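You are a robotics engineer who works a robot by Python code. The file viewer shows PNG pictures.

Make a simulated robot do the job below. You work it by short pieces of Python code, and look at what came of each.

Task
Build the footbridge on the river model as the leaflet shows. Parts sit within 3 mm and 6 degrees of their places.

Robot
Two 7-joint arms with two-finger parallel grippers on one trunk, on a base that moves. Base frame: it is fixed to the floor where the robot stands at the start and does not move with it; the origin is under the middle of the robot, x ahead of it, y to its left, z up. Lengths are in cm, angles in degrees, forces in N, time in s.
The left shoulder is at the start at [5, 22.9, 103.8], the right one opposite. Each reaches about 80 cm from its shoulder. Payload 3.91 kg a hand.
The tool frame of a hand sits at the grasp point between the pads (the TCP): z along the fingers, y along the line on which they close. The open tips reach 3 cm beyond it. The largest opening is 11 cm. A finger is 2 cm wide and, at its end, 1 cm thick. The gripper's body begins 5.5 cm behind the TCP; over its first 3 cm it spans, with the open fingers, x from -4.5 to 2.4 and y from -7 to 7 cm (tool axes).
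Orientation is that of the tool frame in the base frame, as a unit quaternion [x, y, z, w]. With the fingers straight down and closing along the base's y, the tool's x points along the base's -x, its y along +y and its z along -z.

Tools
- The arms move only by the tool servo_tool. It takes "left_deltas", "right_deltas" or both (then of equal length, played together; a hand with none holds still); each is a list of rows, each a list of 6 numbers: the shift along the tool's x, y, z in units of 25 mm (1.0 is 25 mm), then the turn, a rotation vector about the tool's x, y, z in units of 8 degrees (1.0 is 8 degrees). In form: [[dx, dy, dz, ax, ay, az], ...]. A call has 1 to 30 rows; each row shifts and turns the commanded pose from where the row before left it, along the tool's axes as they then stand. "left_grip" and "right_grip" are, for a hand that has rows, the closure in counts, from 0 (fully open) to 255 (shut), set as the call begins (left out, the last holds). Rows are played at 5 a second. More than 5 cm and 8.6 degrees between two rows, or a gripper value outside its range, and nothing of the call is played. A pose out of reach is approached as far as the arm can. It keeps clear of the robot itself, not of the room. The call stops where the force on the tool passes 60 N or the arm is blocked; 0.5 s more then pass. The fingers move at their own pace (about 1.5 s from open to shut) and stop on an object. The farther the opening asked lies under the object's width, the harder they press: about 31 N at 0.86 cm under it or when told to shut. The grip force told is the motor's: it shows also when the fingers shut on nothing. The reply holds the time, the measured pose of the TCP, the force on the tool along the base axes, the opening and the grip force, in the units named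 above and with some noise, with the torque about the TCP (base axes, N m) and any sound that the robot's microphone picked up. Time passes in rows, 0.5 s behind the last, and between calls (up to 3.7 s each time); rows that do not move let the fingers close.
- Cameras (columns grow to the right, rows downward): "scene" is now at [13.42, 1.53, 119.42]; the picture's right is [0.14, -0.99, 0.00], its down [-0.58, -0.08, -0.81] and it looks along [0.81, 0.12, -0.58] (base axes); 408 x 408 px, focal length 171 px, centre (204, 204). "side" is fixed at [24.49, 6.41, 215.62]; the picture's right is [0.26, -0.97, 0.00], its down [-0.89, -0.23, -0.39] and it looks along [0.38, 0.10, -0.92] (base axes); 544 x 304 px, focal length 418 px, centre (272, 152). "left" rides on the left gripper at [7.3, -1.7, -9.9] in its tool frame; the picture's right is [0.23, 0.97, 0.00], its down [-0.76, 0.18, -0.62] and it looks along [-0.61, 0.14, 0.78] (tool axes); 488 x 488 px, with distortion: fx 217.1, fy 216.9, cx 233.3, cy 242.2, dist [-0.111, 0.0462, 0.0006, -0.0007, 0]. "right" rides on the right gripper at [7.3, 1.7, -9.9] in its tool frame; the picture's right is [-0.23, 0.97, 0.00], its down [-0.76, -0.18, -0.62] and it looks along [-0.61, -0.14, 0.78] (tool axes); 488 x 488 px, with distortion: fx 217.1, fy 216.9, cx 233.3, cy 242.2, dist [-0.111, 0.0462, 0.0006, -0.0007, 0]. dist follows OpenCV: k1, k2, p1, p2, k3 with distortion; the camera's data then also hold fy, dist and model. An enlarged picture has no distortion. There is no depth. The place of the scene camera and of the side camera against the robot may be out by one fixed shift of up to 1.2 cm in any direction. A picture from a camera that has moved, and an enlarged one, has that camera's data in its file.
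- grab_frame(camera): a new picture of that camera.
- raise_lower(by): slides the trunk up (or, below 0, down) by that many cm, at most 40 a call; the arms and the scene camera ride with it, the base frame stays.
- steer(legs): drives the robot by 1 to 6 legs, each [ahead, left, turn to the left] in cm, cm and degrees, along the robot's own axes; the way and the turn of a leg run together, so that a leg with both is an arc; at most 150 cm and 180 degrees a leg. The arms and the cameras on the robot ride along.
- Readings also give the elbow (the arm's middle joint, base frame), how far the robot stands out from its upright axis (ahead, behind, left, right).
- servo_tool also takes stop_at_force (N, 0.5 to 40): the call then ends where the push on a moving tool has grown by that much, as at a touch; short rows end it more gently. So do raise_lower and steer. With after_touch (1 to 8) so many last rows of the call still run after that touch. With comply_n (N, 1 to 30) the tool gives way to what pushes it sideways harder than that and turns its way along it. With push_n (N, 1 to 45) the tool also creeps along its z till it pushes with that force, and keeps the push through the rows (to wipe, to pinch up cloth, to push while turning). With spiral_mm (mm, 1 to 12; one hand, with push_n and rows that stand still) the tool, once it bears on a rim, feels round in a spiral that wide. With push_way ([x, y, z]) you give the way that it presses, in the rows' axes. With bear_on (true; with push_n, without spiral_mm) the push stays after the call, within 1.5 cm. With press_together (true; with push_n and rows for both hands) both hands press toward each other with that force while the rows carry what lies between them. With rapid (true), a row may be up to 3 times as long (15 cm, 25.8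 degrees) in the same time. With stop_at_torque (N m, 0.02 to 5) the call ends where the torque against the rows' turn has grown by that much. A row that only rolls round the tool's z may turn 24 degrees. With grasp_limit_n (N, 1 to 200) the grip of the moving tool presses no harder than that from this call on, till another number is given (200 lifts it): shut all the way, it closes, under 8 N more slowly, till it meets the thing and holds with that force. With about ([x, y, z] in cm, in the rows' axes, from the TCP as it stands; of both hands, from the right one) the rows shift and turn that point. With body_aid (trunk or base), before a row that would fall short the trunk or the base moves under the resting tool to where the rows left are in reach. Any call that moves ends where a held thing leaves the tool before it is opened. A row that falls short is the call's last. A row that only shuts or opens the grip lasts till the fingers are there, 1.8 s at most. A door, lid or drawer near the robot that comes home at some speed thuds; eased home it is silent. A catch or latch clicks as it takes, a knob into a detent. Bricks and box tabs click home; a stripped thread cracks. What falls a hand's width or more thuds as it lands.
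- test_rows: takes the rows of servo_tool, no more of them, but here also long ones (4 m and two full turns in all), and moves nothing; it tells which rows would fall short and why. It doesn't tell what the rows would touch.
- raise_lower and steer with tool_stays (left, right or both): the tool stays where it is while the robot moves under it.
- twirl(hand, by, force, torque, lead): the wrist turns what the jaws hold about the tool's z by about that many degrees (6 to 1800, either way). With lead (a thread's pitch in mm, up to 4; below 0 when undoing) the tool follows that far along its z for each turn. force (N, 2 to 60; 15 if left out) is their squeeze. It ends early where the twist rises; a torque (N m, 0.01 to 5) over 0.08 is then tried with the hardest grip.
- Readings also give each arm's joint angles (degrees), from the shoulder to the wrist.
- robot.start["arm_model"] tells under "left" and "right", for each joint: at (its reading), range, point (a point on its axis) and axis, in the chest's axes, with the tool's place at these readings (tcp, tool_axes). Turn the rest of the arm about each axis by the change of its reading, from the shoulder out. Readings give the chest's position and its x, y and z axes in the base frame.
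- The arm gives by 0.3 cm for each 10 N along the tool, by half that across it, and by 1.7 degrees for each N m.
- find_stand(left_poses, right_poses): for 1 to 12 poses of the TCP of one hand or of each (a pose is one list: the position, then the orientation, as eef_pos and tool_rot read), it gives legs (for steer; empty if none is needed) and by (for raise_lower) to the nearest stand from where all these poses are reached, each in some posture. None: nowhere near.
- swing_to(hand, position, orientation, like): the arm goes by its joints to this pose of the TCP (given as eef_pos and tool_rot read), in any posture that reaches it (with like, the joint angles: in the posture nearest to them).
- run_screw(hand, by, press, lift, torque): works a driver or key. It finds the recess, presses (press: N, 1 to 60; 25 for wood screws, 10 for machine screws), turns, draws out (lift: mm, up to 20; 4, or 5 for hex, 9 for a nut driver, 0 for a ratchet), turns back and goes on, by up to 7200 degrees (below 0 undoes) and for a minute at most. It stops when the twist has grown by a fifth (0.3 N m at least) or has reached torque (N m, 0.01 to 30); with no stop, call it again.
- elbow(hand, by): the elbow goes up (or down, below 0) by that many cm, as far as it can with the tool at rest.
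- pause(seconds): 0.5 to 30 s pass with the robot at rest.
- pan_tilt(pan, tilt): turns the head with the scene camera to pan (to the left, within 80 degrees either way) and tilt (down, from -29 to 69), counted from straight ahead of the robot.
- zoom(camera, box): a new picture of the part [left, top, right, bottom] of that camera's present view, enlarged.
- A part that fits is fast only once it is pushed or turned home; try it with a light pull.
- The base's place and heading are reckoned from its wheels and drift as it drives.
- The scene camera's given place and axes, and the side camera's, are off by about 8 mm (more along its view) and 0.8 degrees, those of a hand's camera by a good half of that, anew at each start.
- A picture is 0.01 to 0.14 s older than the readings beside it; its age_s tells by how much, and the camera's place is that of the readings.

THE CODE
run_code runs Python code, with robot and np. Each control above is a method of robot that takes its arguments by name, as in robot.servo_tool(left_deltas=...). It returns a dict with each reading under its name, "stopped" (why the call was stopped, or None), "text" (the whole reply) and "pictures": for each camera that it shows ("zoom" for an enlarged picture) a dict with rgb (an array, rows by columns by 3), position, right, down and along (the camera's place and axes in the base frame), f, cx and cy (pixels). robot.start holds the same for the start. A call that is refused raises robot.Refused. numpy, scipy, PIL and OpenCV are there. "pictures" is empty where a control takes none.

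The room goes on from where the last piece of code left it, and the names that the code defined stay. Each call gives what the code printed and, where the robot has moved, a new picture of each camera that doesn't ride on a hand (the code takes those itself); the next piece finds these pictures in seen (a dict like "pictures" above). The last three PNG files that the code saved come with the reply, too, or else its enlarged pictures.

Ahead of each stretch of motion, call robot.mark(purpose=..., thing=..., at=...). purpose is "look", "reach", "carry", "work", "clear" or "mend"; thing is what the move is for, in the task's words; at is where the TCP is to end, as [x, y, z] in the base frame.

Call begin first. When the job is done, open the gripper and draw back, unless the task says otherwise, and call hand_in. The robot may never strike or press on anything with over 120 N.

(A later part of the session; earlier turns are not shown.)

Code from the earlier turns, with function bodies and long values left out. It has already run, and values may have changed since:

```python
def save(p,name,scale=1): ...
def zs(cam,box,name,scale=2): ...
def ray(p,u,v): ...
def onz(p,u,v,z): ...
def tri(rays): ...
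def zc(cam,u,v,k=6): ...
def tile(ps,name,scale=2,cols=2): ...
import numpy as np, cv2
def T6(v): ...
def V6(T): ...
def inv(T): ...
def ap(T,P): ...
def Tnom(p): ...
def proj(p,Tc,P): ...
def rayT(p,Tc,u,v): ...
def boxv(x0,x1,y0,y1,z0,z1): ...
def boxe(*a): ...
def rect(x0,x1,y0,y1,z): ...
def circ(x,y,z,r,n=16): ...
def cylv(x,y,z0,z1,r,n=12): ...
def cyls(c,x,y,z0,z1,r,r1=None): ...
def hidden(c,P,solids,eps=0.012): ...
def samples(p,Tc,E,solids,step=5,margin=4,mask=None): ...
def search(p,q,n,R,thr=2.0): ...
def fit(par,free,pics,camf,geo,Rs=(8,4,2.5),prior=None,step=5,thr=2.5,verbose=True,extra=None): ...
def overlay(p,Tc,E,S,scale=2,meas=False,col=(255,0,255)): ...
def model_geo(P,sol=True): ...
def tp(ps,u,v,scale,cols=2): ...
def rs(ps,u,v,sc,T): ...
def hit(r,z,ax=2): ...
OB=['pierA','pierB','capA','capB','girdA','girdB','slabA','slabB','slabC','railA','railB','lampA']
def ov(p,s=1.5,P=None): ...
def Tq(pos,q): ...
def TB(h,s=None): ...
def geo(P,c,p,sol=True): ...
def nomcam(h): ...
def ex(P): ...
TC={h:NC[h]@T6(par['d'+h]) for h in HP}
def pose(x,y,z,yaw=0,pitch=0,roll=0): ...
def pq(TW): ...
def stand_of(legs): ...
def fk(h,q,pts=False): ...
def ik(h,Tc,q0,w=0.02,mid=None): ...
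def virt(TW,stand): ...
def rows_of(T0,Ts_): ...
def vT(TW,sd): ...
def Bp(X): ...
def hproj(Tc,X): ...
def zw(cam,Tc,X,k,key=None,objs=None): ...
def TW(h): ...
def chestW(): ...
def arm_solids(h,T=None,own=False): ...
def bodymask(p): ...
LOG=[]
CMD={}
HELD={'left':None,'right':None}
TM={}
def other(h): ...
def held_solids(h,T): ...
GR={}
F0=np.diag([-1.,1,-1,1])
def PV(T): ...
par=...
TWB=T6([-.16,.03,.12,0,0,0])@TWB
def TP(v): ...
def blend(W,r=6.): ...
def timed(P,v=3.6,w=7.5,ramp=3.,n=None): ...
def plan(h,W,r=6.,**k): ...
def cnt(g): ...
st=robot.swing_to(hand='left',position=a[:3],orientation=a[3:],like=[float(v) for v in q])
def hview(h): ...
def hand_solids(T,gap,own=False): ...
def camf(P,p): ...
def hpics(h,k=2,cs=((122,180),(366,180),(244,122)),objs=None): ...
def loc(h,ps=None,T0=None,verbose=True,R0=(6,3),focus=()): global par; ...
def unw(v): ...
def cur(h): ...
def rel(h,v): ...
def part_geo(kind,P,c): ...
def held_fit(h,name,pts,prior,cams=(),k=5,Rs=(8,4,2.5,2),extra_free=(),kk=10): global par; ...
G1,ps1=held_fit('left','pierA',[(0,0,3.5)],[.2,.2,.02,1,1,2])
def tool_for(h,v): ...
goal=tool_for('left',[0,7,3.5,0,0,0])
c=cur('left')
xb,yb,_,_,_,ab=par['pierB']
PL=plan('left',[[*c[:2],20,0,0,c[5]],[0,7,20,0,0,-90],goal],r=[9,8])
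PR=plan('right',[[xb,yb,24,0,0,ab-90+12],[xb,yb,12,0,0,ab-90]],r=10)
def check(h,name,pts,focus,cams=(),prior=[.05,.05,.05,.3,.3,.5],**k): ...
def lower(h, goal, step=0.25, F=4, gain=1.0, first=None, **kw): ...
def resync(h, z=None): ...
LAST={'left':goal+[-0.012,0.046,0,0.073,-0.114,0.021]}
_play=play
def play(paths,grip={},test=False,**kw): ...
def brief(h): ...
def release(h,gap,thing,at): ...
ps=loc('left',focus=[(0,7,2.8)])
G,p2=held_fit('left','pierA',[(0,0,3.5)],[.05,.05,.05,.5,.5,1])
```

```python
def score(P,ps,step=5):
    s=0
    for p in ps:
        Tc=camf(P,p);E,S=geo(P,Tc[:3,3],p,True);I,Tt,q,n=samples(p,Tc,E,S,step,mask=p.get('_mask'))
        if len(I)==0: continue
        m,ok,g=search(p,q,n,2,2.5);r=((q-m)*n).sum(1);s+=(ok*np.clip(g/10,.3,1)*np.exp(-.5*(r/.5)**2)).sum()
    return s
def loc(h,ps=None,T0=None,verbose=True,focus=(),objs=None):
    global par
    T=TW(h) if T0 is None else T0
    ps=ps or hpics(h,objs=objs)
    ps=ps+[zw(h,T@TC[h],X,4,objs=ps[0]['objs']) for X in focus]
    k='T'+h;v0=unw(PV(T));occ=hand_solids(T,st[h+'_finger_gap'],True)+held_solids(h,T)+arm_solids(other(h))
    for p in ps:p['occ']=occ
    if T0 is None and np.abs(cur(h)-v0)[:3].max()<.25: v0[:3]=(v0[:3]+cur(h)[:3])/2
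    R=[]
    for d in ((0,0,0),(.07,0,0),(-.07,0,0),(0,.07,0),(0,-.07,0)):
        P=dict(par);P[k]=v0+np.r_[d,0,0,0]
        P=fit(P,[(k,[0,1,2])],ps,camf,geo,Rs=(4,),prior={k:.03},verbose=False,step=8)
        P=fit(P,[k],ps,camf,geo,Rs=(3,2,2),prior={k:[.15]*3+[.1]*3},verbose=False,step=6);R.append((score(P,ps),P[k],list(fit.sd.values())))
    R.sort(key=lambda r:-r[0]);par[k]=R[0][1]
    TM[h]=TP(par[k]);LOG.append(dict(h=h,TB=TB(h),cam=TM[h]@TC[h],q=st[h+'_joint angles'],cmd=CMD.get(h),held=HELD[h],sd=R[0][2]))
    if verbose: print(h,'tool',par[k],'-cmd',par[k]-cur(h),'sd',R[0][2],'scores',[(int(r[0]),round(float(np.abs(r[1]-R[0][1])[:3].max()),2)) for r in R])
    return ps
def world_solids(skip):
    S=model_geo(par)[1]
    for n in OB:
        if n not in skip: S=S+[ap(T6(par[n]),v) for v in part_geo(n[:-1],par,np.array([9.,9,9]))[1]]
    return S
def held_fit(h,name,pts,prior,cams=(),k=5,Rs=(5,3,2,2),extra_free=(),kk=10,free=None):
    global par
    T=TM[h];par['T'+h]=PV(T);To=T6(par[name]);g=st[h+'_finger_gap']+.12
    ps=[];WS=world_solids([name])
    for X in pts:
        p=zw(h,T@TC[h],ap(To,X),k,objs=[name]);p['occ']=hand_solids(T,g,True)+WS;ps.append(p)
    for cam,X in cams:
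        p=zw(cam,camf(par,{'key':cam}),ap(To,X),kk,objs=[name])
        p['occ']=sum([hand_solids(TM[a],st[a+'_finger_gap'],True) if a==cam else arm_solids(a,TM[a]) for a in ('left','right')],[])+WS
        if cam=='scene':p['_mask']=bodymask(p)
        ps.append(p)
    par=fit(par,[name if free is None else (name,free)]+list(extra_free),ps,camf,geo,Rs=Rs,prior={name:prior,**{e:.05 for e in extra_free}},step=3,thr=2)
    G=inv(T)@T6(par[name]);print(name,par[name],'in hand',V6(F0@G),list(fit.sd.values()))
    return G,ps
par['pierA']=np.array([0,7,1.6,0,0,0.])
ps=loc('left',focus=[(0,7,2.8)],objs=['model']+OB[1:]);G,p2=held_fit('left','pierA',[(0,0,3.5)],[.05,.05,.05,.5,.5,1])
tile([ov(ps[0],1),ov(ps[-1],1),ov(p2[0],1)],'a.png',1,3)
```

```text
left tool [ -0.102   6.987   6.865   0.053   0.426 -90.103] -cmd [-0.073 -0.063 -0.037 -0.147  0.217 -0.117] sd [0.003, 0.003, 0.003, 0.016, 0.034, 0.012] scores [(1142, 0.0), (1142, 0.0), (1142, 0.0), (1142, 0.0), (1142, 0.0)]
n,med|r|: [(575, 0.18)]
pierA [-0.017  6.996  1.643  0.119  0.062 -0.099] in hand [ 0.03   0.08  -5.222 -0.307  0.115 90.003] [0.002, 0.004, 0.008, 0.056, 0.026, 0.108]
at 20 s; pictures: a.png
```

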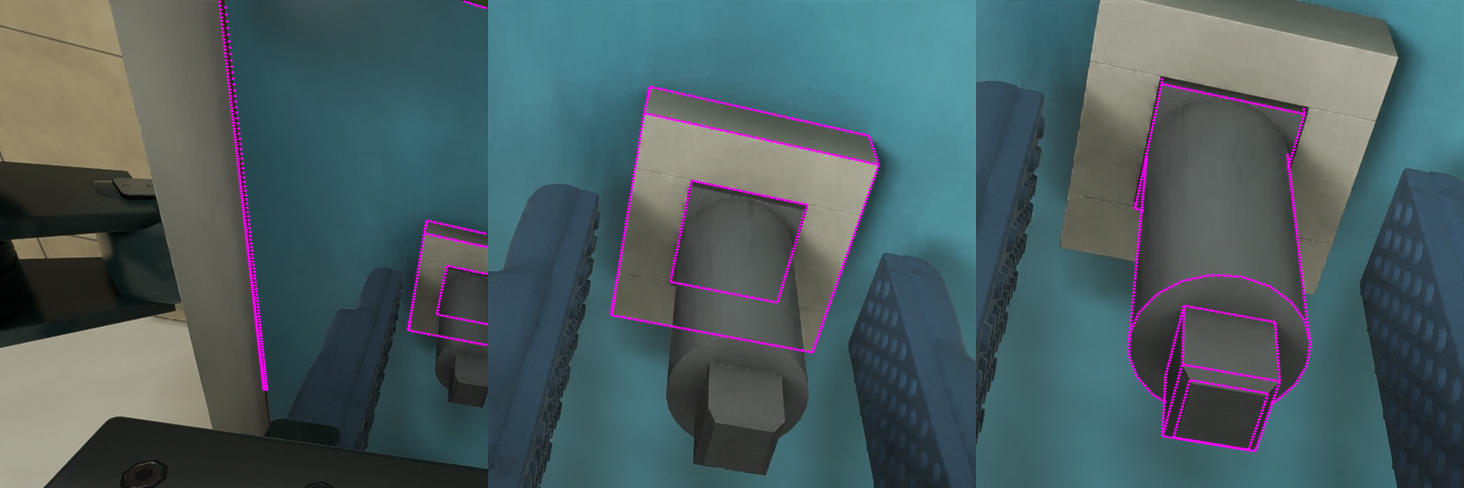

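```python
xa,ya,_,_,_,aa=par['capA'];c=cur('left')
PL=plan('left',[[*c[:2],20,0,0,c[5]],[xa-1,ya-2,19,0,0,aa],[xa,ya,8.5,0,0,aa]],r=[6,7])
g=rel('right',[xb,yb,5.3,0,0,ab-90]);g[3:5]=0
PR=plan('right',[g],v=1.5)
robot.mark(purpose='reach',thing='second pier',at=Bp([xb,yb,5.3]))
play({'left':PL,'right':PR})
ps=loc('right',focus=[(xb,yb,3)]);pl=loc('left',focus=[(xa,ya,1)])
tile([hview('left'),ov(ps[-1],1)],'a.png',1,2)
```

```text
t=24.6 left read [ 18.57  51.02   8.37   0.11   0.03 -47.08] F [-0.1, -0.8, -0.2] gap 4.6 0.0 q [ 118.   72. -119.   91.   98.  -88.  -30.] elb [-10.  58.  28.] cz 103.72
t=24.6 right read [  19.79  -31.52    5.46    0.      0.   -116.08] F [-0.4, 0.7, 0.0] gap 4.44 0.2 q [ 115.   64. -122.   96.  -80.   80.  -35.] elb [ -7. -44.  29.] cz 103.72
right tool [  19.746  -31.6      5.303   -0.095   -0.017 -115.99 ] -cmd [-0.027  0.009 -0.007 -0.095 -0.017 -0.295] sd [0.001, 0.002, 0.003, 0.011, 0.022, 0.008] scores [(2404, 0.0), (2404, 0.0), (2404, 0.0), (2404, 0.0), (805, 0.2)]
left tool [ 18.438  51.029   8.366   0.089   0.072 -47.195] -cmd [-0.231  0.06  -0.134  0.089  0.072  0.257] sd [0.01, 0.01, 0.012, 0.088, 0.076, 0.05] scores [(632, 0.0), (632, 0.0), (228, 0.12), (223, 0.14), (223, 0.14)]
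at 25 s; pictures: scene, side, a.png
```

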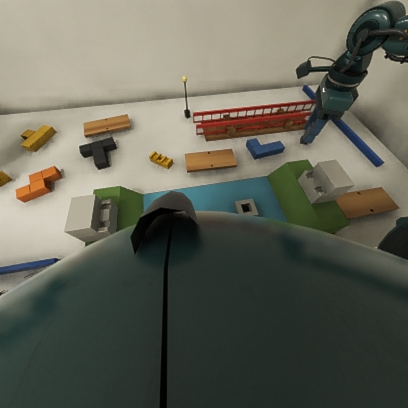

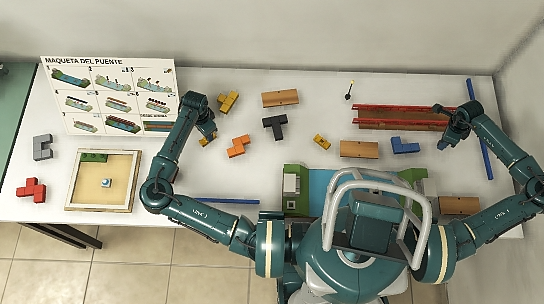

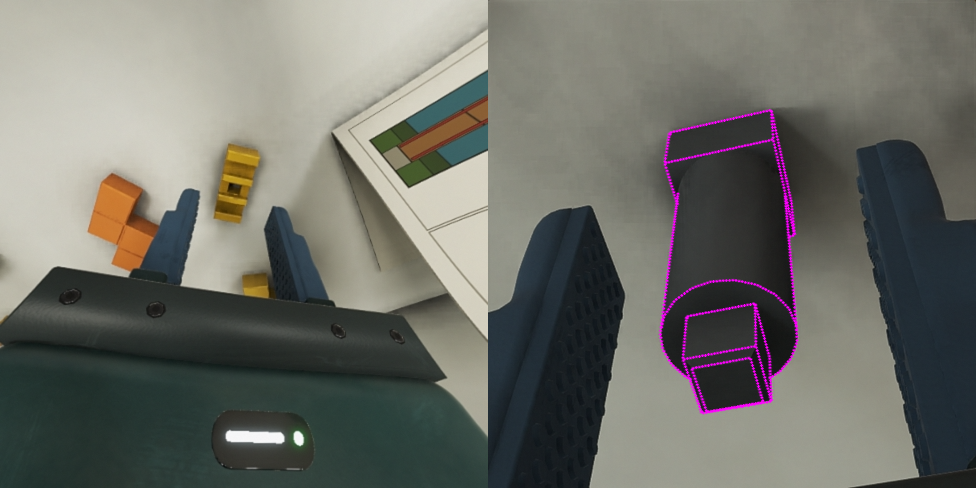

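```python
def grasp(h,name,pts,lim=18,v=None,k=5,cams=()):
    T0=TM[h].copy()
    play({h:[cur(h) if v is None else v]},grip={h:0},grasp_limit_n=lim)
    HELD[h]=name;GR[h]=inv(T0)@T6(par[name])
    ps=loc(h)
    G,p2=held_fit(h,name,pts,[.2,.2,.03,1,1,2],Rs=(9,5,3,2,2),k=k,cams=cams);GR[h]=G
    return p2
p2=grasp('right','pierB',[(0,0,3.5)])
tile([ov(p2[0],1)],'a.png',1,1)
```

```text
t=26.0 right read [  19.79  -31.53    5.45    0.      0.   -116.08] F [0.2, 1.0, 0.8] gap 1.91 17.2 q [ 115.   64. -122.   96.  -80.   80.  -35.] elb [ -7. -44.  29.] cz 103.72
  >> left_mean force: [-0.07, 0.09, 0.08]
  >> right_mean force: [-0.09, -0.01, 0.07]
right tool [  19.748  -31.609    5.29    -0.098   -0.014 -115.993] -cmd [-0.025 -0.001 -0.02  -0.098 -0.014 -0.298] sd [0.001, 0.005, 0.004, 0.014, 0.025, 0.008] scores [(2097, 0.0), (2097, 0.0), (2097, 0.0), (2097, 0.0), (746, 0.14)]
n,med|r|: [(544, 0.25)]
pierB [ 19.743 -31.602  -0.015  -0.032   0.106 -25.849] in hand [-0.006  0.001 -5.304 -0.018  0.008 90.144] [0.005, 0.004, 0.01, 0.044, 0.032, 0.135]
at 26 s; pictures: scene, side, a.png
```

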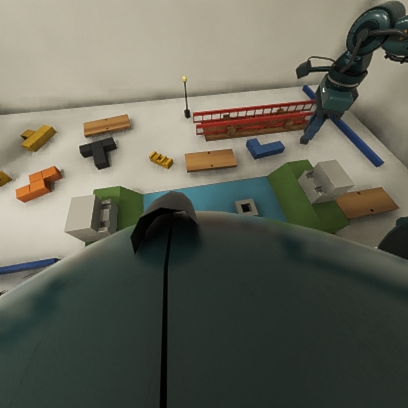

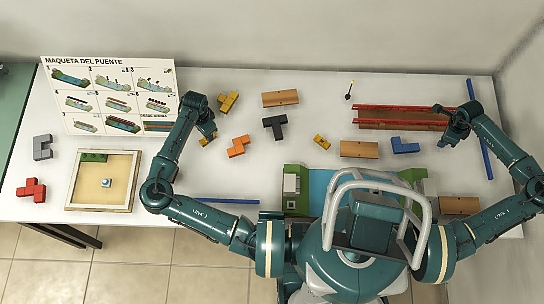

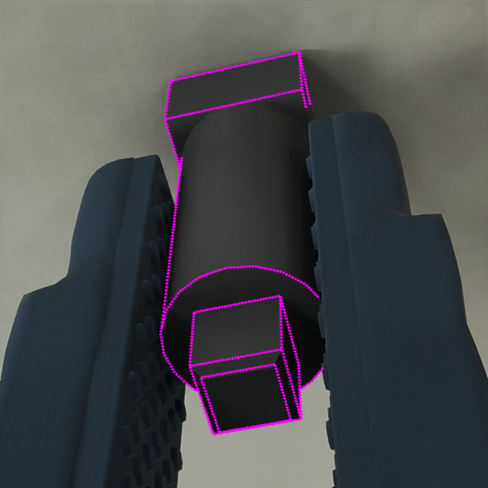

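```python
goal=tool_for('right',[0,-7,3.4,0,0,0]);goal[5]+=.2;c=cur('right')
PR=plan('right',[[*c[:2],17,0,0,c[5]],[0,-7,17,0,0,-90],goal],r=[8,6])
g=rel('left',[xa,ya,3.35,0,0,aa]);g[3:5]=0
robot.mark(purpose='carry',thing='second pier',at=Bp(tool_for('right',[0,-7,1.6,0,0,0])))
play({'right':PR,'left':plan('left',[g],v=1.2)})
G,ps,p2=check('right','pierB',[(0,0,3.5)],[(0,-7,2.8)]);pl=loc('left',focus=[(xa,ya,1)])
tile([hview('right'),ov(p2[0],1),ov(pl[-1],1)],'a.png',1,3)
```

```text
t=29.9 right read [ -0.07  -6.7    8.77  -0.3    0.2  -90.27] F [0.0, 0.4, -0.7] gap 1.91 17.2 q [ 124.   40. -113.  142.  -73.   70.    3.] elb [ -0. -35.  37.] cz 103.8
t=29.9 left read [ 18.93  50.98   3.48   0.22   0.07 -47.69] F [-0.2, 0.1, 0.5] gap 4.6 0.1 q [ 114.   71. -122.   90.   97.  -80.  -31.] elb [-10.  58.  28.] cz 103.8
right tool [  0.047  -6.87    8.805  -0.599   0.182 -90.174] -cmd [ 0.049  0.137  0.101 -0.607  0.164 -0.23 ] sd [0.005, 0.005, 0.002, 0.023, 0.027, 0.013] scores [(1970, 0.0), (1970, 0.0), (1970, 0.0), (1970, 0.0), (997, 0.14)]
predicted [-0.007 -6.847  3.501  0.166  0.606 -0.028]
n,med|r|: [(536, 0.29)]
pierB [-0.002 -6.835  3.518  0.146  0.581 -0.022] in hand [-0.018  0.005 -5.287 -0.038 -0.017 90.15 ] [0.003, 0.004, 0.01, 0.044, 0.028, 0.118]
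left tool [ 18.9    50.994   3.482   0.219   0.069 -47.691] -cmd [ 0.002  0.096 -0.003  0.219  0.069  0.018] sd [0.106, 0.112, 0.15, 0.1, 0.1, 0.1] scores [(2, 0.0), (2, 0.01), (2, 0.04), (1, 0.07), (1, 0.08)]
at 30 s; pictures: scene, side, a.png
```

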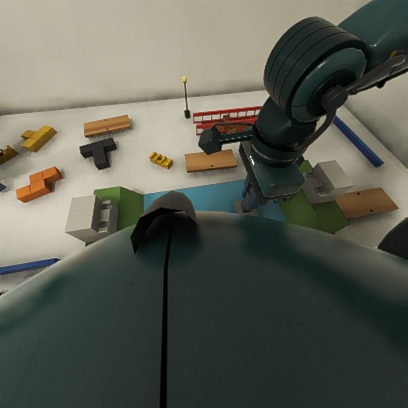

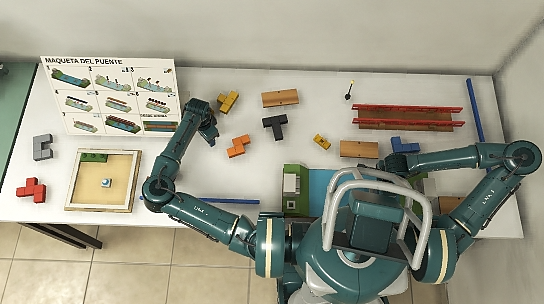

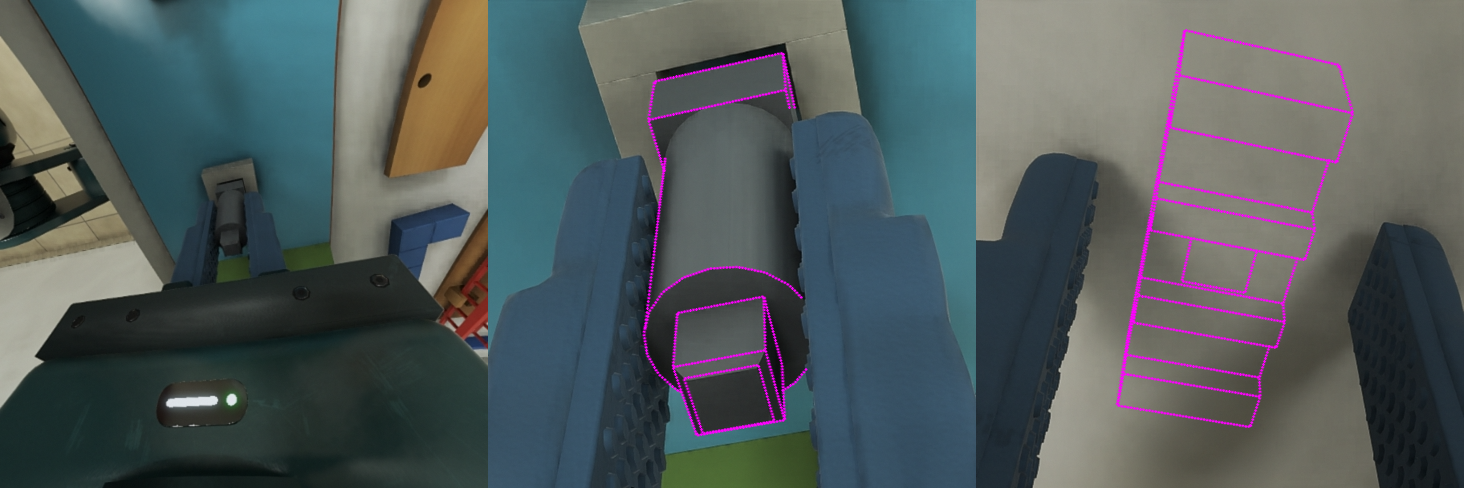

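```python
print(st['text'])
tile([hview('left'),zc('scene',34,165,5),zc('side',212,122,5)],'a.png',1.2,3)
```

```text
t: 29.9
left_eef_pos: [79.16, 43.64, 83.49]
left_tool_rot: [0.302, 0.953, 0.002, 0.0]
left_ft_force: [-0.2, 0.1, 0.5]
left_wrist_torque: [0.0, 0.0, -0.02]
left_finger_gap: 4.6
left_gripper_force: 0.1
left_joint angles: [113.5, 70.7, -122.5, 90.5, 97.4, -79.8, -30.7]
left_elbow: [49.5, 43.76, 107.61]
right_eef_pos: [73.12, -16.79, 88.78]
right_tool_rot: [0.628, 0.779, -0.001, -0.003]
right_ft_force: [0.0, 0.4, -0.7]
right_wrist_torque: [-0.02, 0.0, 0.02]
right_finger_gap: 1.91
right_gripper_force: 17.2
right_joint angles: [124.2, 40.1, -113.4, 141.5, -73.1, 70.3, 3.2]
right_elbow: [78.96, -44.82, 117.13]
left joints allow a turn about the tool's z of: [140.0, -200.0]
right joints allow a turn about the tool's z of: [190.0, -180.0]
trunk travel left (down, up): [-25.8, 24.5]
robot x, y, heading: [44.78, -10.01, 12.6]
stands out: [50.9, 29.5, 57.8, 48.3]
chest position: [44.68, -10.0, 103.8]
chest axes: [[0.9765, 0.2156, 0.0], [-0.2156, 0.9765, 0.0001], [0.0, -0.0001, 1.0]]
head pan, tilt: [-10.0, 60.0]
at 30 s; pictures: a.png
```

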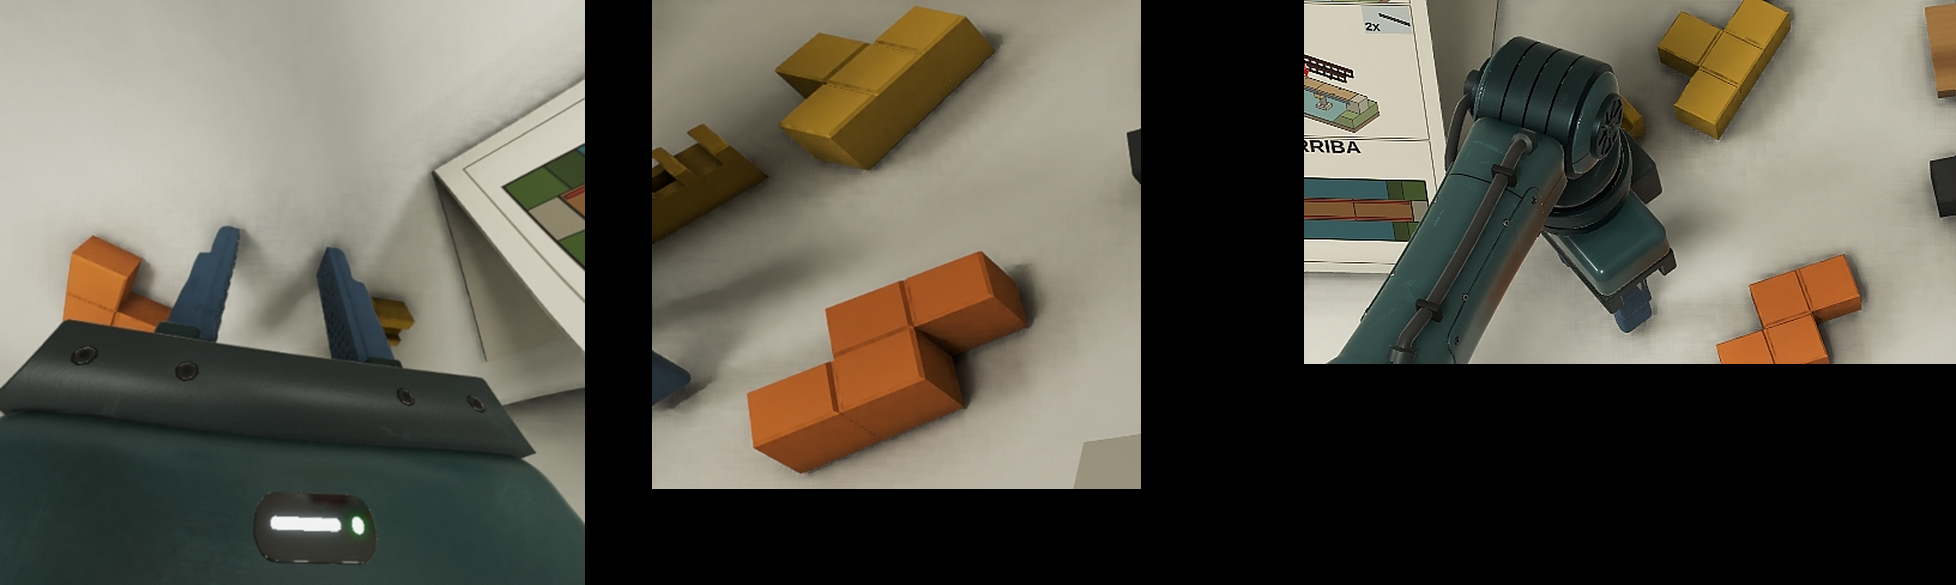

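```python
LOG.pop()
GR['right']=G
lower('right',[0,-7,3.0,0,0,0],F=3)
G,ps,p2=check('right','pierB',[(0,0,3.5)],[(0,-7,2.8)])
tile([ov(ps[-1],1),ov(p2[0],1)],'a.png',1,2)
```

```text
correction [-0.045 -0.153 -0.518  0.581 -0.144  0.023]
t=30.8 right read [  0.02  -6.98   8.18   0.66   0.09 -90.18] F [-0.2, 0.6, -0.8] gap 1.91 17.0 q [ 124.   40. -114.  142.  -75.   70.    4.] elb [ -0. -35.  37.] cz 103.8
right tool [ -0.012  -7.045   8.197   0.522   0.086 -90.162] -cmd [ 0.035  0.116  0.011 -0.067  0.213 -0.241] sd [0.004, 0.005, 0.003, 0.02, 0.03, 0.014] scores [(1802, 0.0), (1802, 0.0), (1802, 0.0), (1802, 0.0), (1802, 0.0)]
predicted [ 0.041 -7.019  2.91   0.047 -0.54  -0.013]
n,med|r|: [(531, 0.26)]
pierB [ 0.038 -7.022  2.907  0.053 -0.517 -0.019] in hand [-0.016  0.002 -5.291 -0.032  0.006 90.144] [0.003, 0.004, 0.01, 0.043, 0.029, 0.117]
at 31 s; pictures: scene, side, a.png
```

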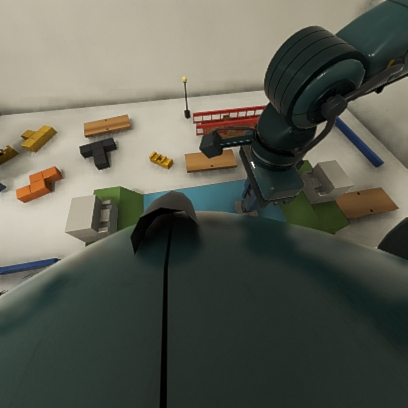

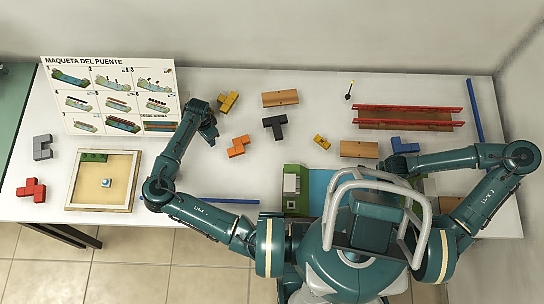

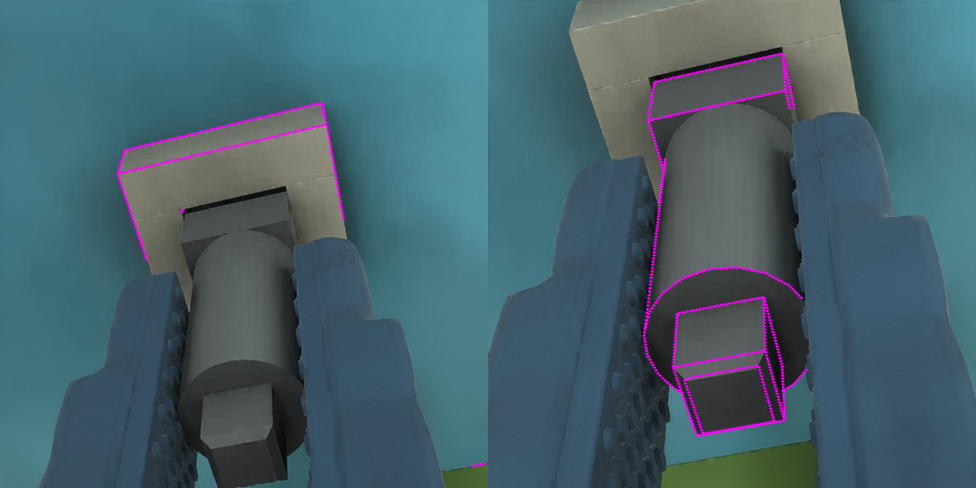

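```python
def lower(h,goal,step=.25,F=4,gain=1.,gt=.6,first=None,**kw):
    t=rel(h,tool_for(h,goal));c=cur(h);t=c+(t-c)*np.array([gain,gain,1,gt,gt,gain])
    z0=c[2] if first is None else c[2]-first
    n=max(int(np.ceil(abs(t[2]-z0)/step)),1)
    P=[np.r_[t[:2],z,t[3:]] for z in np.linspace(z0,t[2],n+1)[(1 if first is None else 0):]]
    print('correction',t-c)
    if F: kw['stop_at_force']=F
    play({h:P},**kw)
GR['right']=G
lower('right',[0,-7,1.58,0,0,0],F=4,gt=.8,first=0)
G,ps,p2=check('right','pierB',[(0,0,3.5)],[(0,-7,2.8)])
if st['stopped']: resync('right')
tile([ov(p2[0],1)],'a.png',1,1)
```

```text
correction [ 0.011  0.022 -1.326 -0.413 -0.044  0.018]
t=32.5 right read [  0.16  -6.86   6.97   0.13  -0.34 -90.18] F [0.0, 0.4, -0.6] gap 1.91 17.4 q [ 122.   39. -116.  142.  -78.   69.    5.] elb [  0. -35.  37.] cz 103.8
right tool [  0.024  -7.022   6.925  -0.039  -0.346 -90.146] -cmd [ 0.06   0.117  0.065 -0.215 -0.176 -0.243] sd [0.003, 0.004, 0.002, 0.021, 0.027, 0.013] scores [(2023, 0.0), (1091, 0.12), (1091, 0.12), (1091, 0.12), (846, 0.13)]
predicted [ 0.023 -7.039  1.634 -0.378  0.045 -0.002]
n,med|r|: [(486, 0.3)]
pierB [ 0.044 -6.946  1.635  0.498 -0.138  0.191] in hand [-0.108  0.023 -5.289  0.844 -0.179 90.337] [0.005, 0.005, 0.01, 0.055, 0.044, 0.131]
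at 33 s; pictures: scene, side, a.png
```

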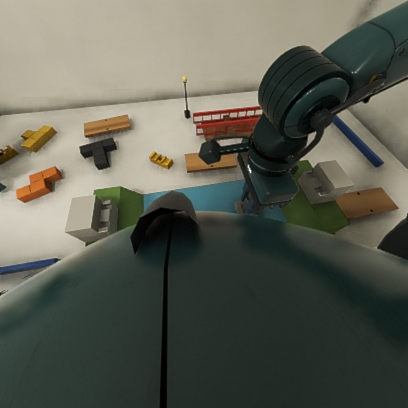

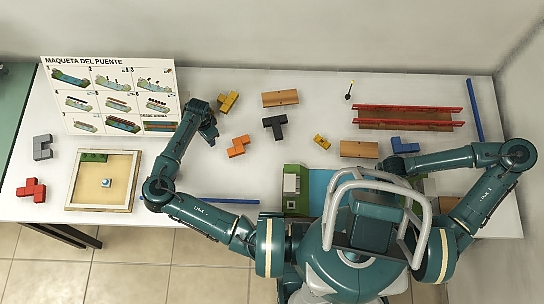

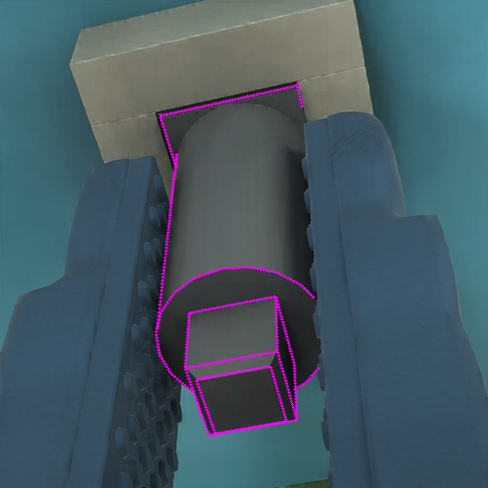

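```python
release('right',4.6,'second pier',[0,-7,14])
par['pierB']=np.array([0,-7,1.62,0,0,0.])
ps=loc('right',focus=[(0,-7,2.8)],objs=['model']+[o for o in OB if o!='pierB']);G,p2=held_fit('right','pierB',[(0,0,3.5)],[.05,.05,.05,.1,.1,1])
pc=zc('scene',34,165,5);pc.update(cam='scene',key='scene',objs=['capA']);Tc=T6(par['scene'])
A=hit(rayT(pc,Tc,(768-652)/1.2,177/1.2),0);B=hit(rayT(pc,Tc,0,243/1.2),0);d=(A-B)/np.linalg.norm(A-B);an=np.degrees(np.arctan2(d[1],d[0]))
c=A-3*d+1.2*np.array([-d[1],d[0],0]);print(A,B,an,c)
par['capA']=np.array([c[0],c[1],0,0,0,an]);TM['left']=TW('left');par['Tleft']=PV(TM['left'])
par=fit(par,[('capA',[0,1,5])],[pc],camf,geo,Rs=(6,4,2));print(par['capA'],fit.sd)
pl=zw('left',TM['left']@TC['left'],par['capA'][:3],4,objs=['capA']);pl['occ']=hand_solids(TM['left'],4.6,True)
tile([ov(pc,1.2),ov(pl,1)],'a.png',1,2)
```

```text
t=33.3 right read [  0.16  -6.86   6.96   0.13  -0.34 -90.18] F [0.4, 0.5, 0.2] gap 4.62 0.1 q [ 122.   39. -116.  142.  -78.   69.    5.] elb [  0. -35.  37.] cz 103.8
  >> left_mean force: [0.12, -0.11, -0.01]
  >> right_mean force: [0.12, -0.1, 0.31]
right tool [  0.021  -7.028   6.906  -0.035  -0.321 -90.137] -cmd [ 0.057  0.111  0.046 -0.21  -0.151 -0.233] sd [0.003, 0.004, 0.002, 0.019, 0.026, 0.013] scores [(2115, 0.0), (1067, 0.14), (890, 0.12), (890, 0.12), (889, 0.12)]
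n,med|r|: [(543, 0.2)]
pierB [ 0.028 -7.027  1.624  0.048  0.083  0.22 ] in hand [-0.031  0.01  -5.282  0.369  0.046 90.357] [0.003, 0.008, 0.008, 0.069, 0.032, 0.155]
[29.417 49.497  0.   ] [25.929 53.181  0.   ] -46.56433675849846 [28.226 52.501  0.   ]
n,med|r|: [(108, 0.3)]
[ 28.176  52.437   0.      0.      0.    -45.491] {'capA0': 0.016, 'capA1': 0.016, 'capA5': 0.399}
at 33 s; pictures: scene, side, a.png
```

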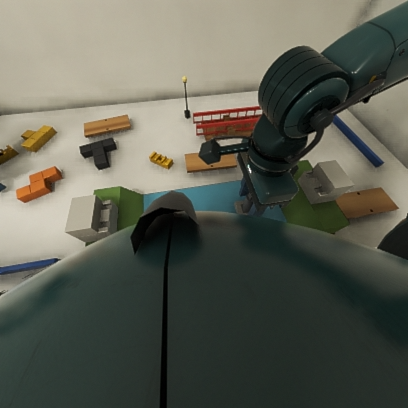

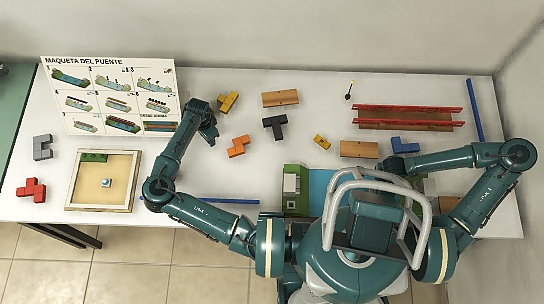

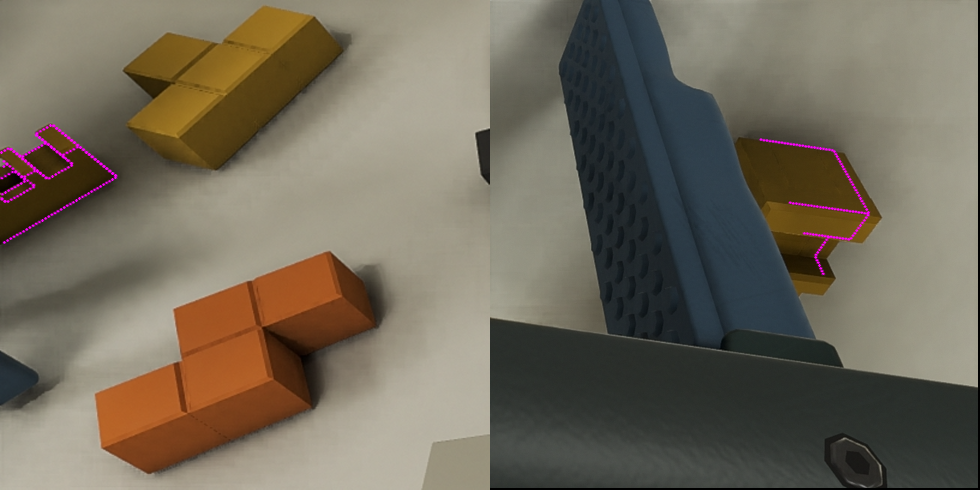

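```python
xa,ya,aa=28.25,52.5,-46.
xc,yc,_,_,_,ac=par['capB']
c=cur('left');u=np.array([np.cos(np.radians(aa)),np.sin(np.radians(aa))]);pre=np.array([xa,ya])+1.0*u
PL=plan('left',[[*c[:2],7.6,0,1,c[5]],[*(pre-[2,.5]),7.6,0,8,aa],[*pre,6.6,0,8,aa]],r=[1.8,2],v=1.8)
c=cur('right')
PR=plan('right',[[*c[:2],15.5,0,0,c[5]],[xc-1,yc-1,15,0,0,ac-180],[xc,yc,7,0,0,ac-180]],r=[4,6])
robot.mark(purpose='mend',thing='first pier cap',at=Bp([xa,ya,3.4]))
play({'left':PL,'right':PR})
pr_=loc('right',focus=[(xc,yc,1)])
TM['left']=TP((cur('left')+unw(PV(TW('left'))))/2);par['Tleft']=PV(TM['left'])
pl=zw('left',TM['left']@TC['left'],[xa,ya,1],4,objs=['capA']);pl['occ']=hand_solids(TM['left'],4.6,True)
tile([hview('left'),ov(pl,1),ov(pr_[-1],1),zc('side',205,100,5)],'a.png',1,2)
```

```text
t=36.6 left read [ 29.06  51.81   6.65   0.2    7.72 -45.82] F [0.2, 0.2, -1.3] gap 4.6 0.1 q [ 106.   46. -120.   54.  105.  -88.  -42.] elb [ 1. 50. 29.] cz 103.69
t=36.6 right read [  19.01   10.51    7.      0.23   -0.28 -129.34] F [0.1, -0.1, 0.2] gap 4.62 0.0 q [ 113.    1. -116.   81.  -62.   71.   19.] elb [  7. -16.  35.] cz 103.69
right tool [  18.999   10.499    6.986    0.475   -0.268 -129.327] -cmd [-0.002  0.106 -0.014  0.475 -0.268  0.154] sd [0.004, 0.004, 0.007, 0.027, 0.056, 0.021] scores [(780, 0.0), (780, 0.0), (780, 0.0), (780, 0.0), (780, 0.0)]
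at 37 s; pictures: scene, side, a.png
```

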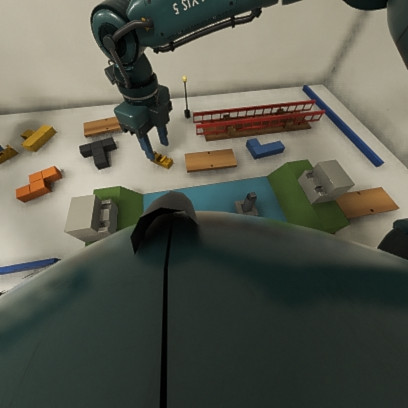

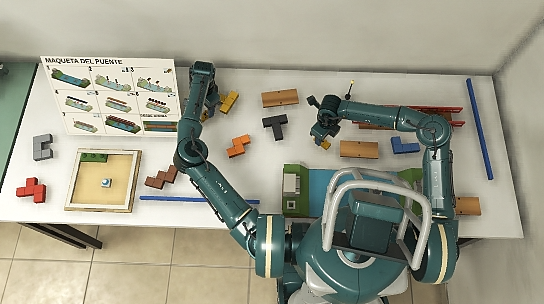

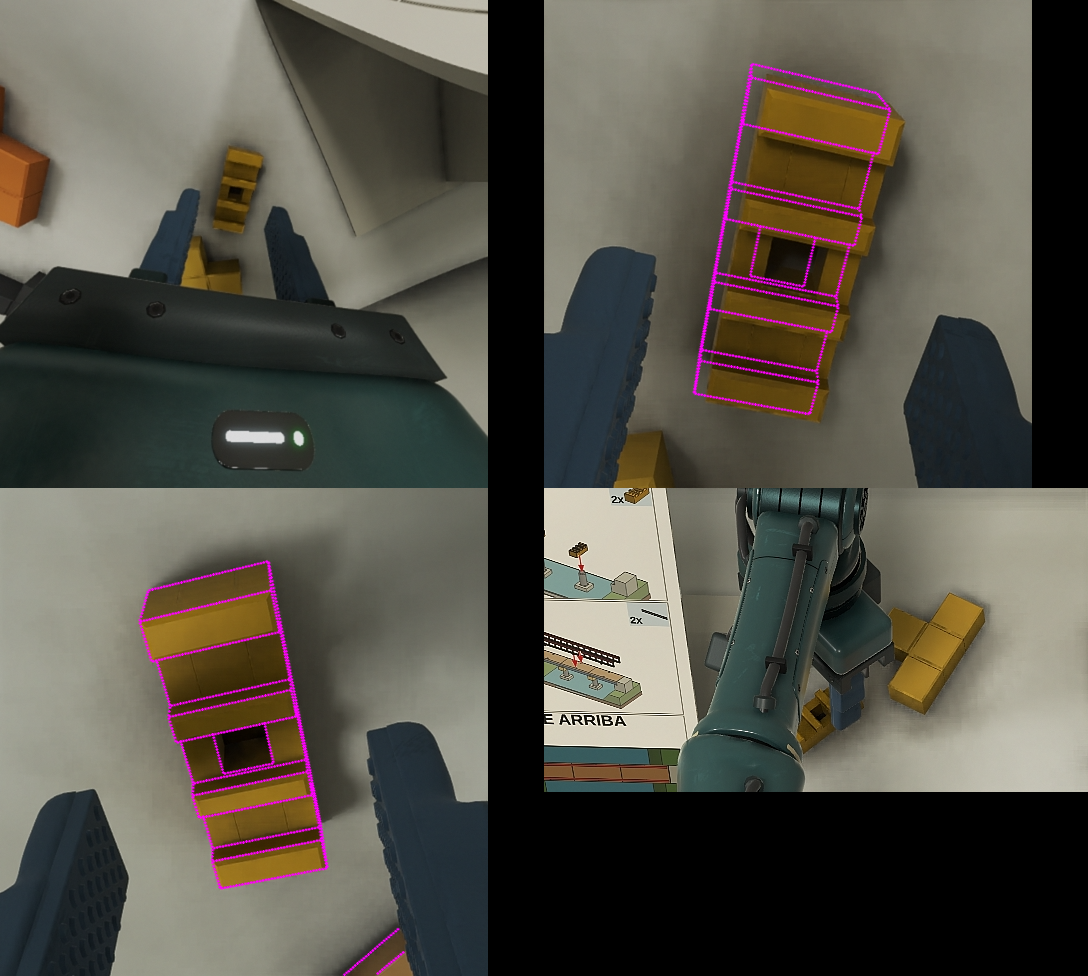

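```python
_pg2=part_geo
par.update(cc=.1,cz=.1)
def part_geo(kind,P,c):
    E,S=_pg2(kind,P,c)
    if kind=='cap':
        g=type('o',(),P);E=[E];S=S[:1]
        for s in (1,-1):
            for a,b in ((g.c2,g.cx_),(g.c0,g.c1)):
                r=rect(s*(a+g.cc),s*(b-g.cc),-g.cy_+g.cc,g.cy_-g.cc,g.ct+g.cz);E.append(r);S.append(np.r_[boxv(s*a,s*b,-g.cy_,g.cy_,0,g.ct),r[:,0]])
        E=np.concatenate(E)
    return E,S
Tc=TM['left']@TC['left'];hc=hit(rayT(pl,Tc,797-544,266),1.33);par['capA'][:2]=hc[:2]
par=fit(par,[('capA',[0,1,2,5])],[pl],camf,geo,Rs=(5,3,2,2),step=3);print(par['capA'])
P=fit(par,[('capA',[0,1,2,5]),'Tright','cc','cz','ct','ch','c0','c1','c2','ci'],[pl]+pr_,camf,geo,Rs=(3,2,2),step=3,thr=2,prior={'Tright':.1})
print({k:round(P[k],3) for k in ('cc','cz','ct','ch','c0','c1','c2','ci')},P['capA'],P['Tright'])
tile([ov(pl,1.3,P),ov(pr_[-1],1.3,P)],'a.png',1,2)
```

```text
n,med|r|: [(1085, 0.3)]
[ 28.454  52.543   0.041   0.      0.    -46.004]
n,med|r|: [(1125, 0.13), (743, 0.26), (349, 0.46), (554, 0.2), (1132, 0.19)]
{'cc': np.float64(0.099), 'cz': np.float64(0.113), 'ct': np.float64(1.822), 'ch': np.float64(1.298), 'c0': np.float64(0.595), 'c1': np.float64(1.152), 'c2': np.float64(2.245), 'ci': np.float64(0.536)} [ 28.446  52.547   0.089   0.      0.    -45.991] [  19.001   10.49     6.962    0.422   -0.184 -129.286]
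at 37 s; pictures: a.png
```

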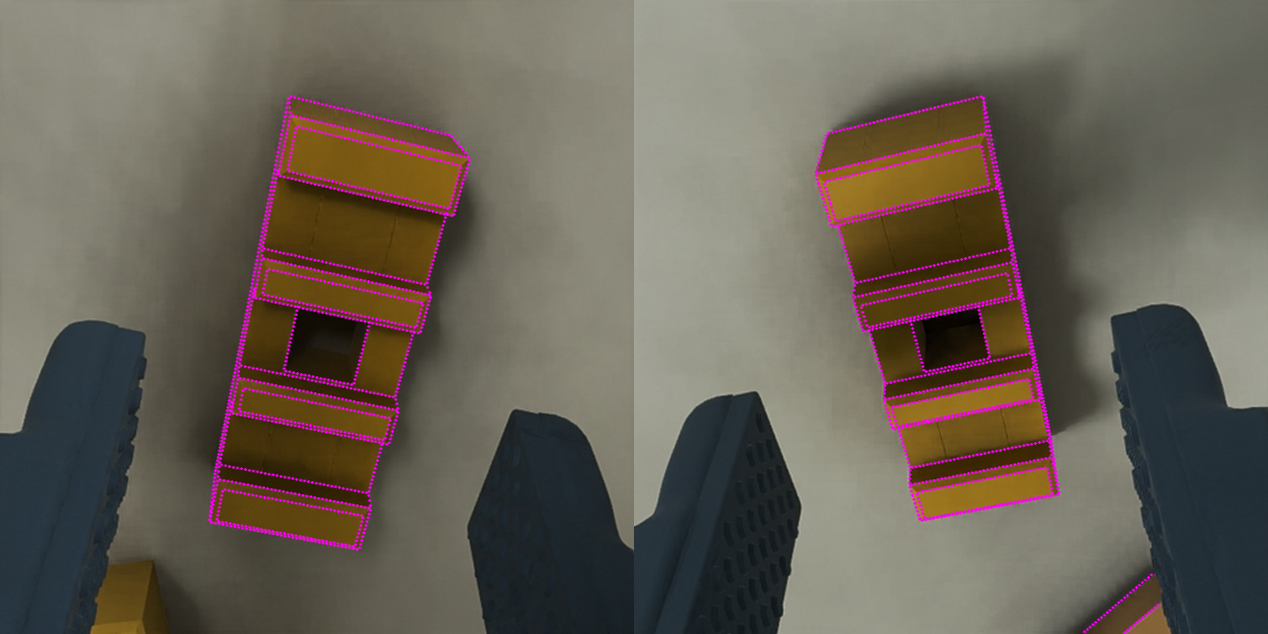

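```python
for k in ('cc','cz','ct','ch','c0','c1','c2','ci','capA'): par[k]=P[k]
dz=par['capA'][2];par['capA'][2]=0;TM['left'][2,3]-=dz
xa,ya,_,_,_,aa=par['capA']
def relp(h,v,g=1.):
    v=np.array(v,float);o=cur(h)-unw(PV(TM[h]));v[:3]+=g*o[:3];v[5]+=.5*o[5];return v
gl=relp('left',[xa+.42*u[0],ya+.42*u[1],3.45,0,8,aa]);gr=relp('right',[xc,yc,3.35,0,0,ac-180])
robot.mark(purpose='reach',thing='first pier cap',at=Bp(gl))
play({'left':plan('left',[gl],v=1.2),'right':plan('right',[gr],v=1.2)})
pl=loc('left',focus=[(xa,ya,1)]);pr_=loc('right',focus=[(xc,yc,1)])
print(V6(F0@inv(TM['left'])@T6(par['capA'])),V6(F0@inv(TM['right'])@T6(par['capB'])))
tile([ov(pl[-1],1),ov(pr_[-1],1)],'a.png',.8,2)
```

```text
t=38.2 left read [ 28.62  52.27   3.48   0.2    7.72 -45.82] F [0.3, 0.3, 0.0] gap 4.6 0.1 q [ 102.   47. -120.   55.  104.  -84.  -41.] elb [ 1. 50. 28.] cz 103.69
t=38.2 right read [  19.23   10.35    3.36    0.2    -0.12 -129.85] F [0.7, -0.5, -0.1] gap 4.62 0.2 q [ 110.    0. -118.   82.  -65.   67.   21.] elb [  8. -16.  33.] cz 103.69
left tool [ 28.711  52.221   3.433   0.251   7.689 -45.912] -cmd [ 0.031 -0.007 -0.084  0.251 -0.311  0.124] sd [0.003, 0.002, 0.006, 0.07, 0.06, 0.036] scores [(1031, 0.0), (1031, 0.0), (1031, 0.0), (1031, 0.0), (1030, 0.0)]
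right tool [  19.05    10.351    3.37     0.225   -0.155 -129.866] -cmd [ 0.047  0.063  0.006  0.225 -0.155 -0.307] sd [0.003, 0.003, 0.007, 0.035, 0.056, 0.03] scores [(996, 0.0), (996, 0.0), (996, 0.0), (724, 0.04), (722, 0.04)]
[ 0.045  0.021 -3.458 -0.242 -7.69  -0.046] [  -0.01    -0.078   -3.37     0.224   -0.156 -179.616]
at 38 s; pictures: scene, side, a.png
```

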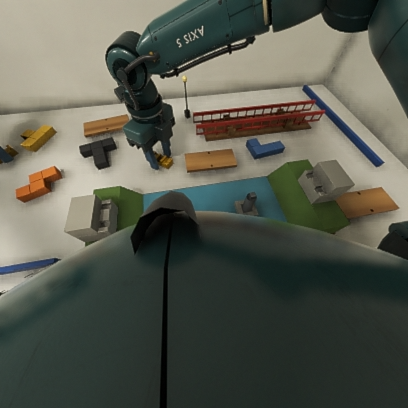

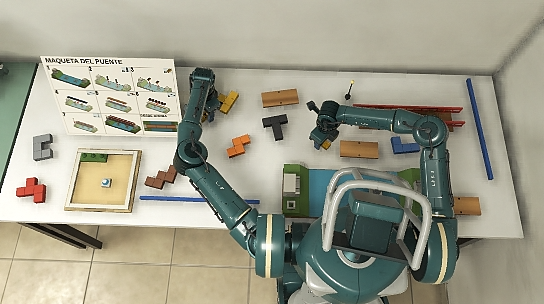

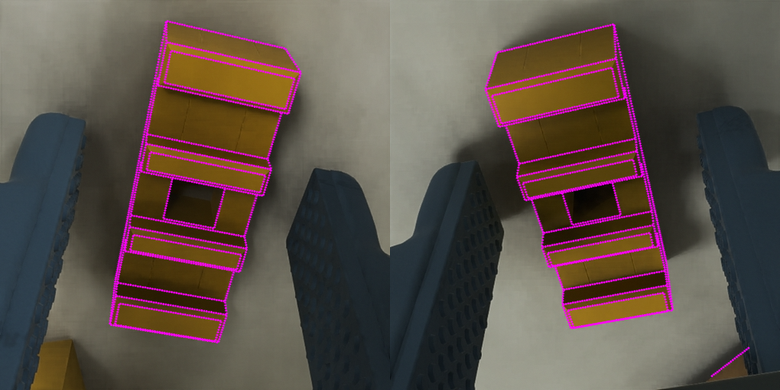

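```python
def after_grasp(h,name,pts,T0,k=4,relocate=True,cams=()):
    HELD[h]=name;GR[h]=inv(T0)@T6(par[name])
    if relocate: loc(h,T0=T0)
    G,p2=held_fit(h,name,pts,[.2,.2,.03,1,1,2],Rs=(8,5,3,2,2),k=k,cams=cams);GR[h]=G
    return p2
T0={h:TM[h].copy() for h in TM}
play({'left':[cur('left')],'right':[cur('right')]},grip={'left':0,'right':0},grasp_limit_n=18)
a=after_grasp('left','capA',[(0,0,1)],T0['left'],relocate=False);b=after_grasp('right','capB',[(0,0,1)],T0['right'],relocate=False)
tile([ov(a[0],1),ov(b[0],1)],'a.png',.9,2)
```

```text
t=39.6 left read [ 28.6   52.28   3.49   0.06   7.8  -45.83] F [-0.6, -0.1, -0.4] gap 2.35 17.7 q [ 102.   47. -120.   55.  104.  -84.  -42.] elb [ 1. 50. 28.] cz 103.69
  >> left_mean force: [-0.03, -0.06, 0.06]
  >> right_mean force: [0.01, -0.03, 0.18]
t=39.6 right read [  18.97   10.49    3.46    0.06    0.1  -129.85] F [-0.1, -0.3, 0.3] gap 2.36 17.7 q [ 110.    1. -118.   82.  -65.   67.   21.] elb [  8. -15.  33.] cz 103.69
  >> left_mean force: [-0.03, -0.06, 0.06]
  >> right_mean force: [0.01, -0.03, 0.18]
n,med|r|: [(1271, 0.15)]
capA [ 28.456  52.511   0.009   0.182  -0.087 -45.876] in hand [ 0.075  0.003 -3.444 -0.076 -7.776  0.07 ] [0.003, 0.003, 0.005, 0.092, 0.056, 0.036]
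n,med|r|: [(1127, 0.16)]
capB [19.099 10.373  0.018 -0.094 -0.123 50.33 ] in hand [  -0.058    0.01    -3.352    0.13    -0.279 -179.805] [0.005, 0.004, 0.007, 0.095, 0.062, 0.044]
at 40 s; pictures: scene, side, a.png
```

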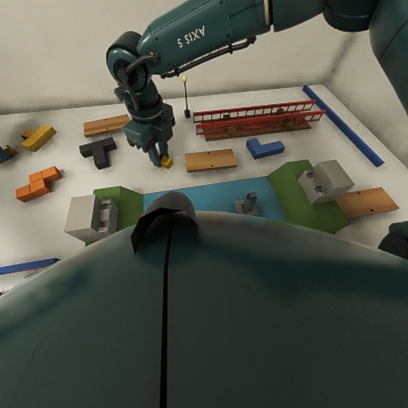

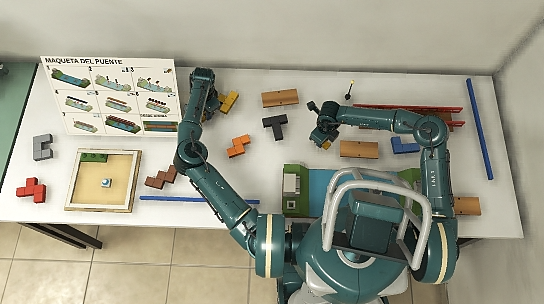

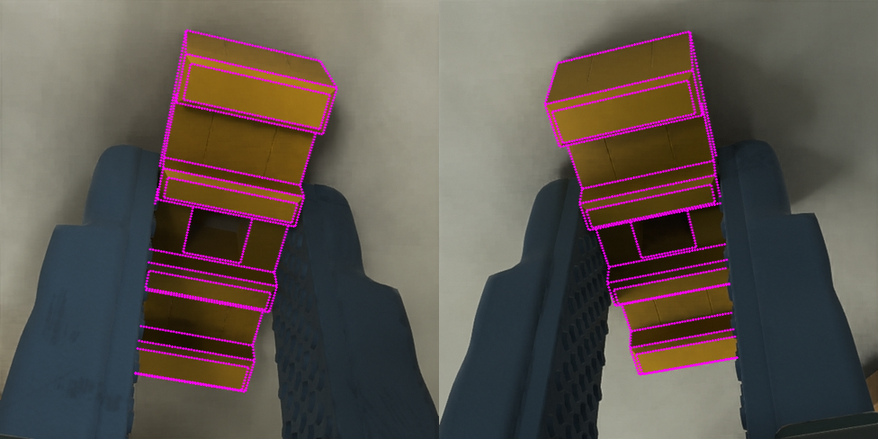

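```python
pB=par['pierB'].copy()
goal=tool_for('right',[pB[0],pB[1],8.6,0,0,0]);goal[1]-=.1;c=cur('right');print(goal)
PR=plan('right',[[*c[:2],17,0,0,c[5]],[*goal[:2],17,0,0,goal[5]],goal],r=[8,4])
robot.mark(purpose='carry',thing='pier cap for the right pier',at=Bp(tool_for('right',[0,-7,7.13,0,0,0])))
play({'right':PR})
G,ps,p2=check('right','capB',[(0,0,1)],[(0,-7,4.5)],k=4,cams=[('scene',(0,0,1))])
tile([hview('right'),ov(ps[-1],1),ov(p2[1],1.2)],'a.png',1,3)
```

```text
[  -0.014   -7.109   11.952    0.131   -0.278 -180.196]
t=42.9 right read [  0.06  -6.97  11.99   0.18  -0.48 179.88] F [-0.4, -0.9, -1.8] gap 2.36 17.5 q [ 145.   35. -126.  140.  -57.   61.   82.] elb [ -5. -33.  44.] cz 103.73
right tool [  -0.02    -7.019   11.961    0.196   -0.493 -180.137] -cmd [-0.007  0.09   0.009  0.065 -0.215  0.059] sd [0.005, 0.004, 0.003, 0.016, 0.03, 0.01] scores [(1211, 0.0), (1211, 0.0), (1211, 0.0), (1211, 0.0), (1211, 0.0)]
predicted [ 0.008 -7.041  8.609 -0.064  0.216  0.059]
n,med|r|: [(1180, 0.18), (528, 0.31)]
capB [-0.012 -7.041  8.589 -0.123  0.446  0.138] in hand [  -0.037    0.011   -3.372    0.071   -0.049 -179.726] [0.002, 0.002, 0.002, 0.076, 0.043, 0.029]
at 43 s; pictures: scene, side, a.png
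```

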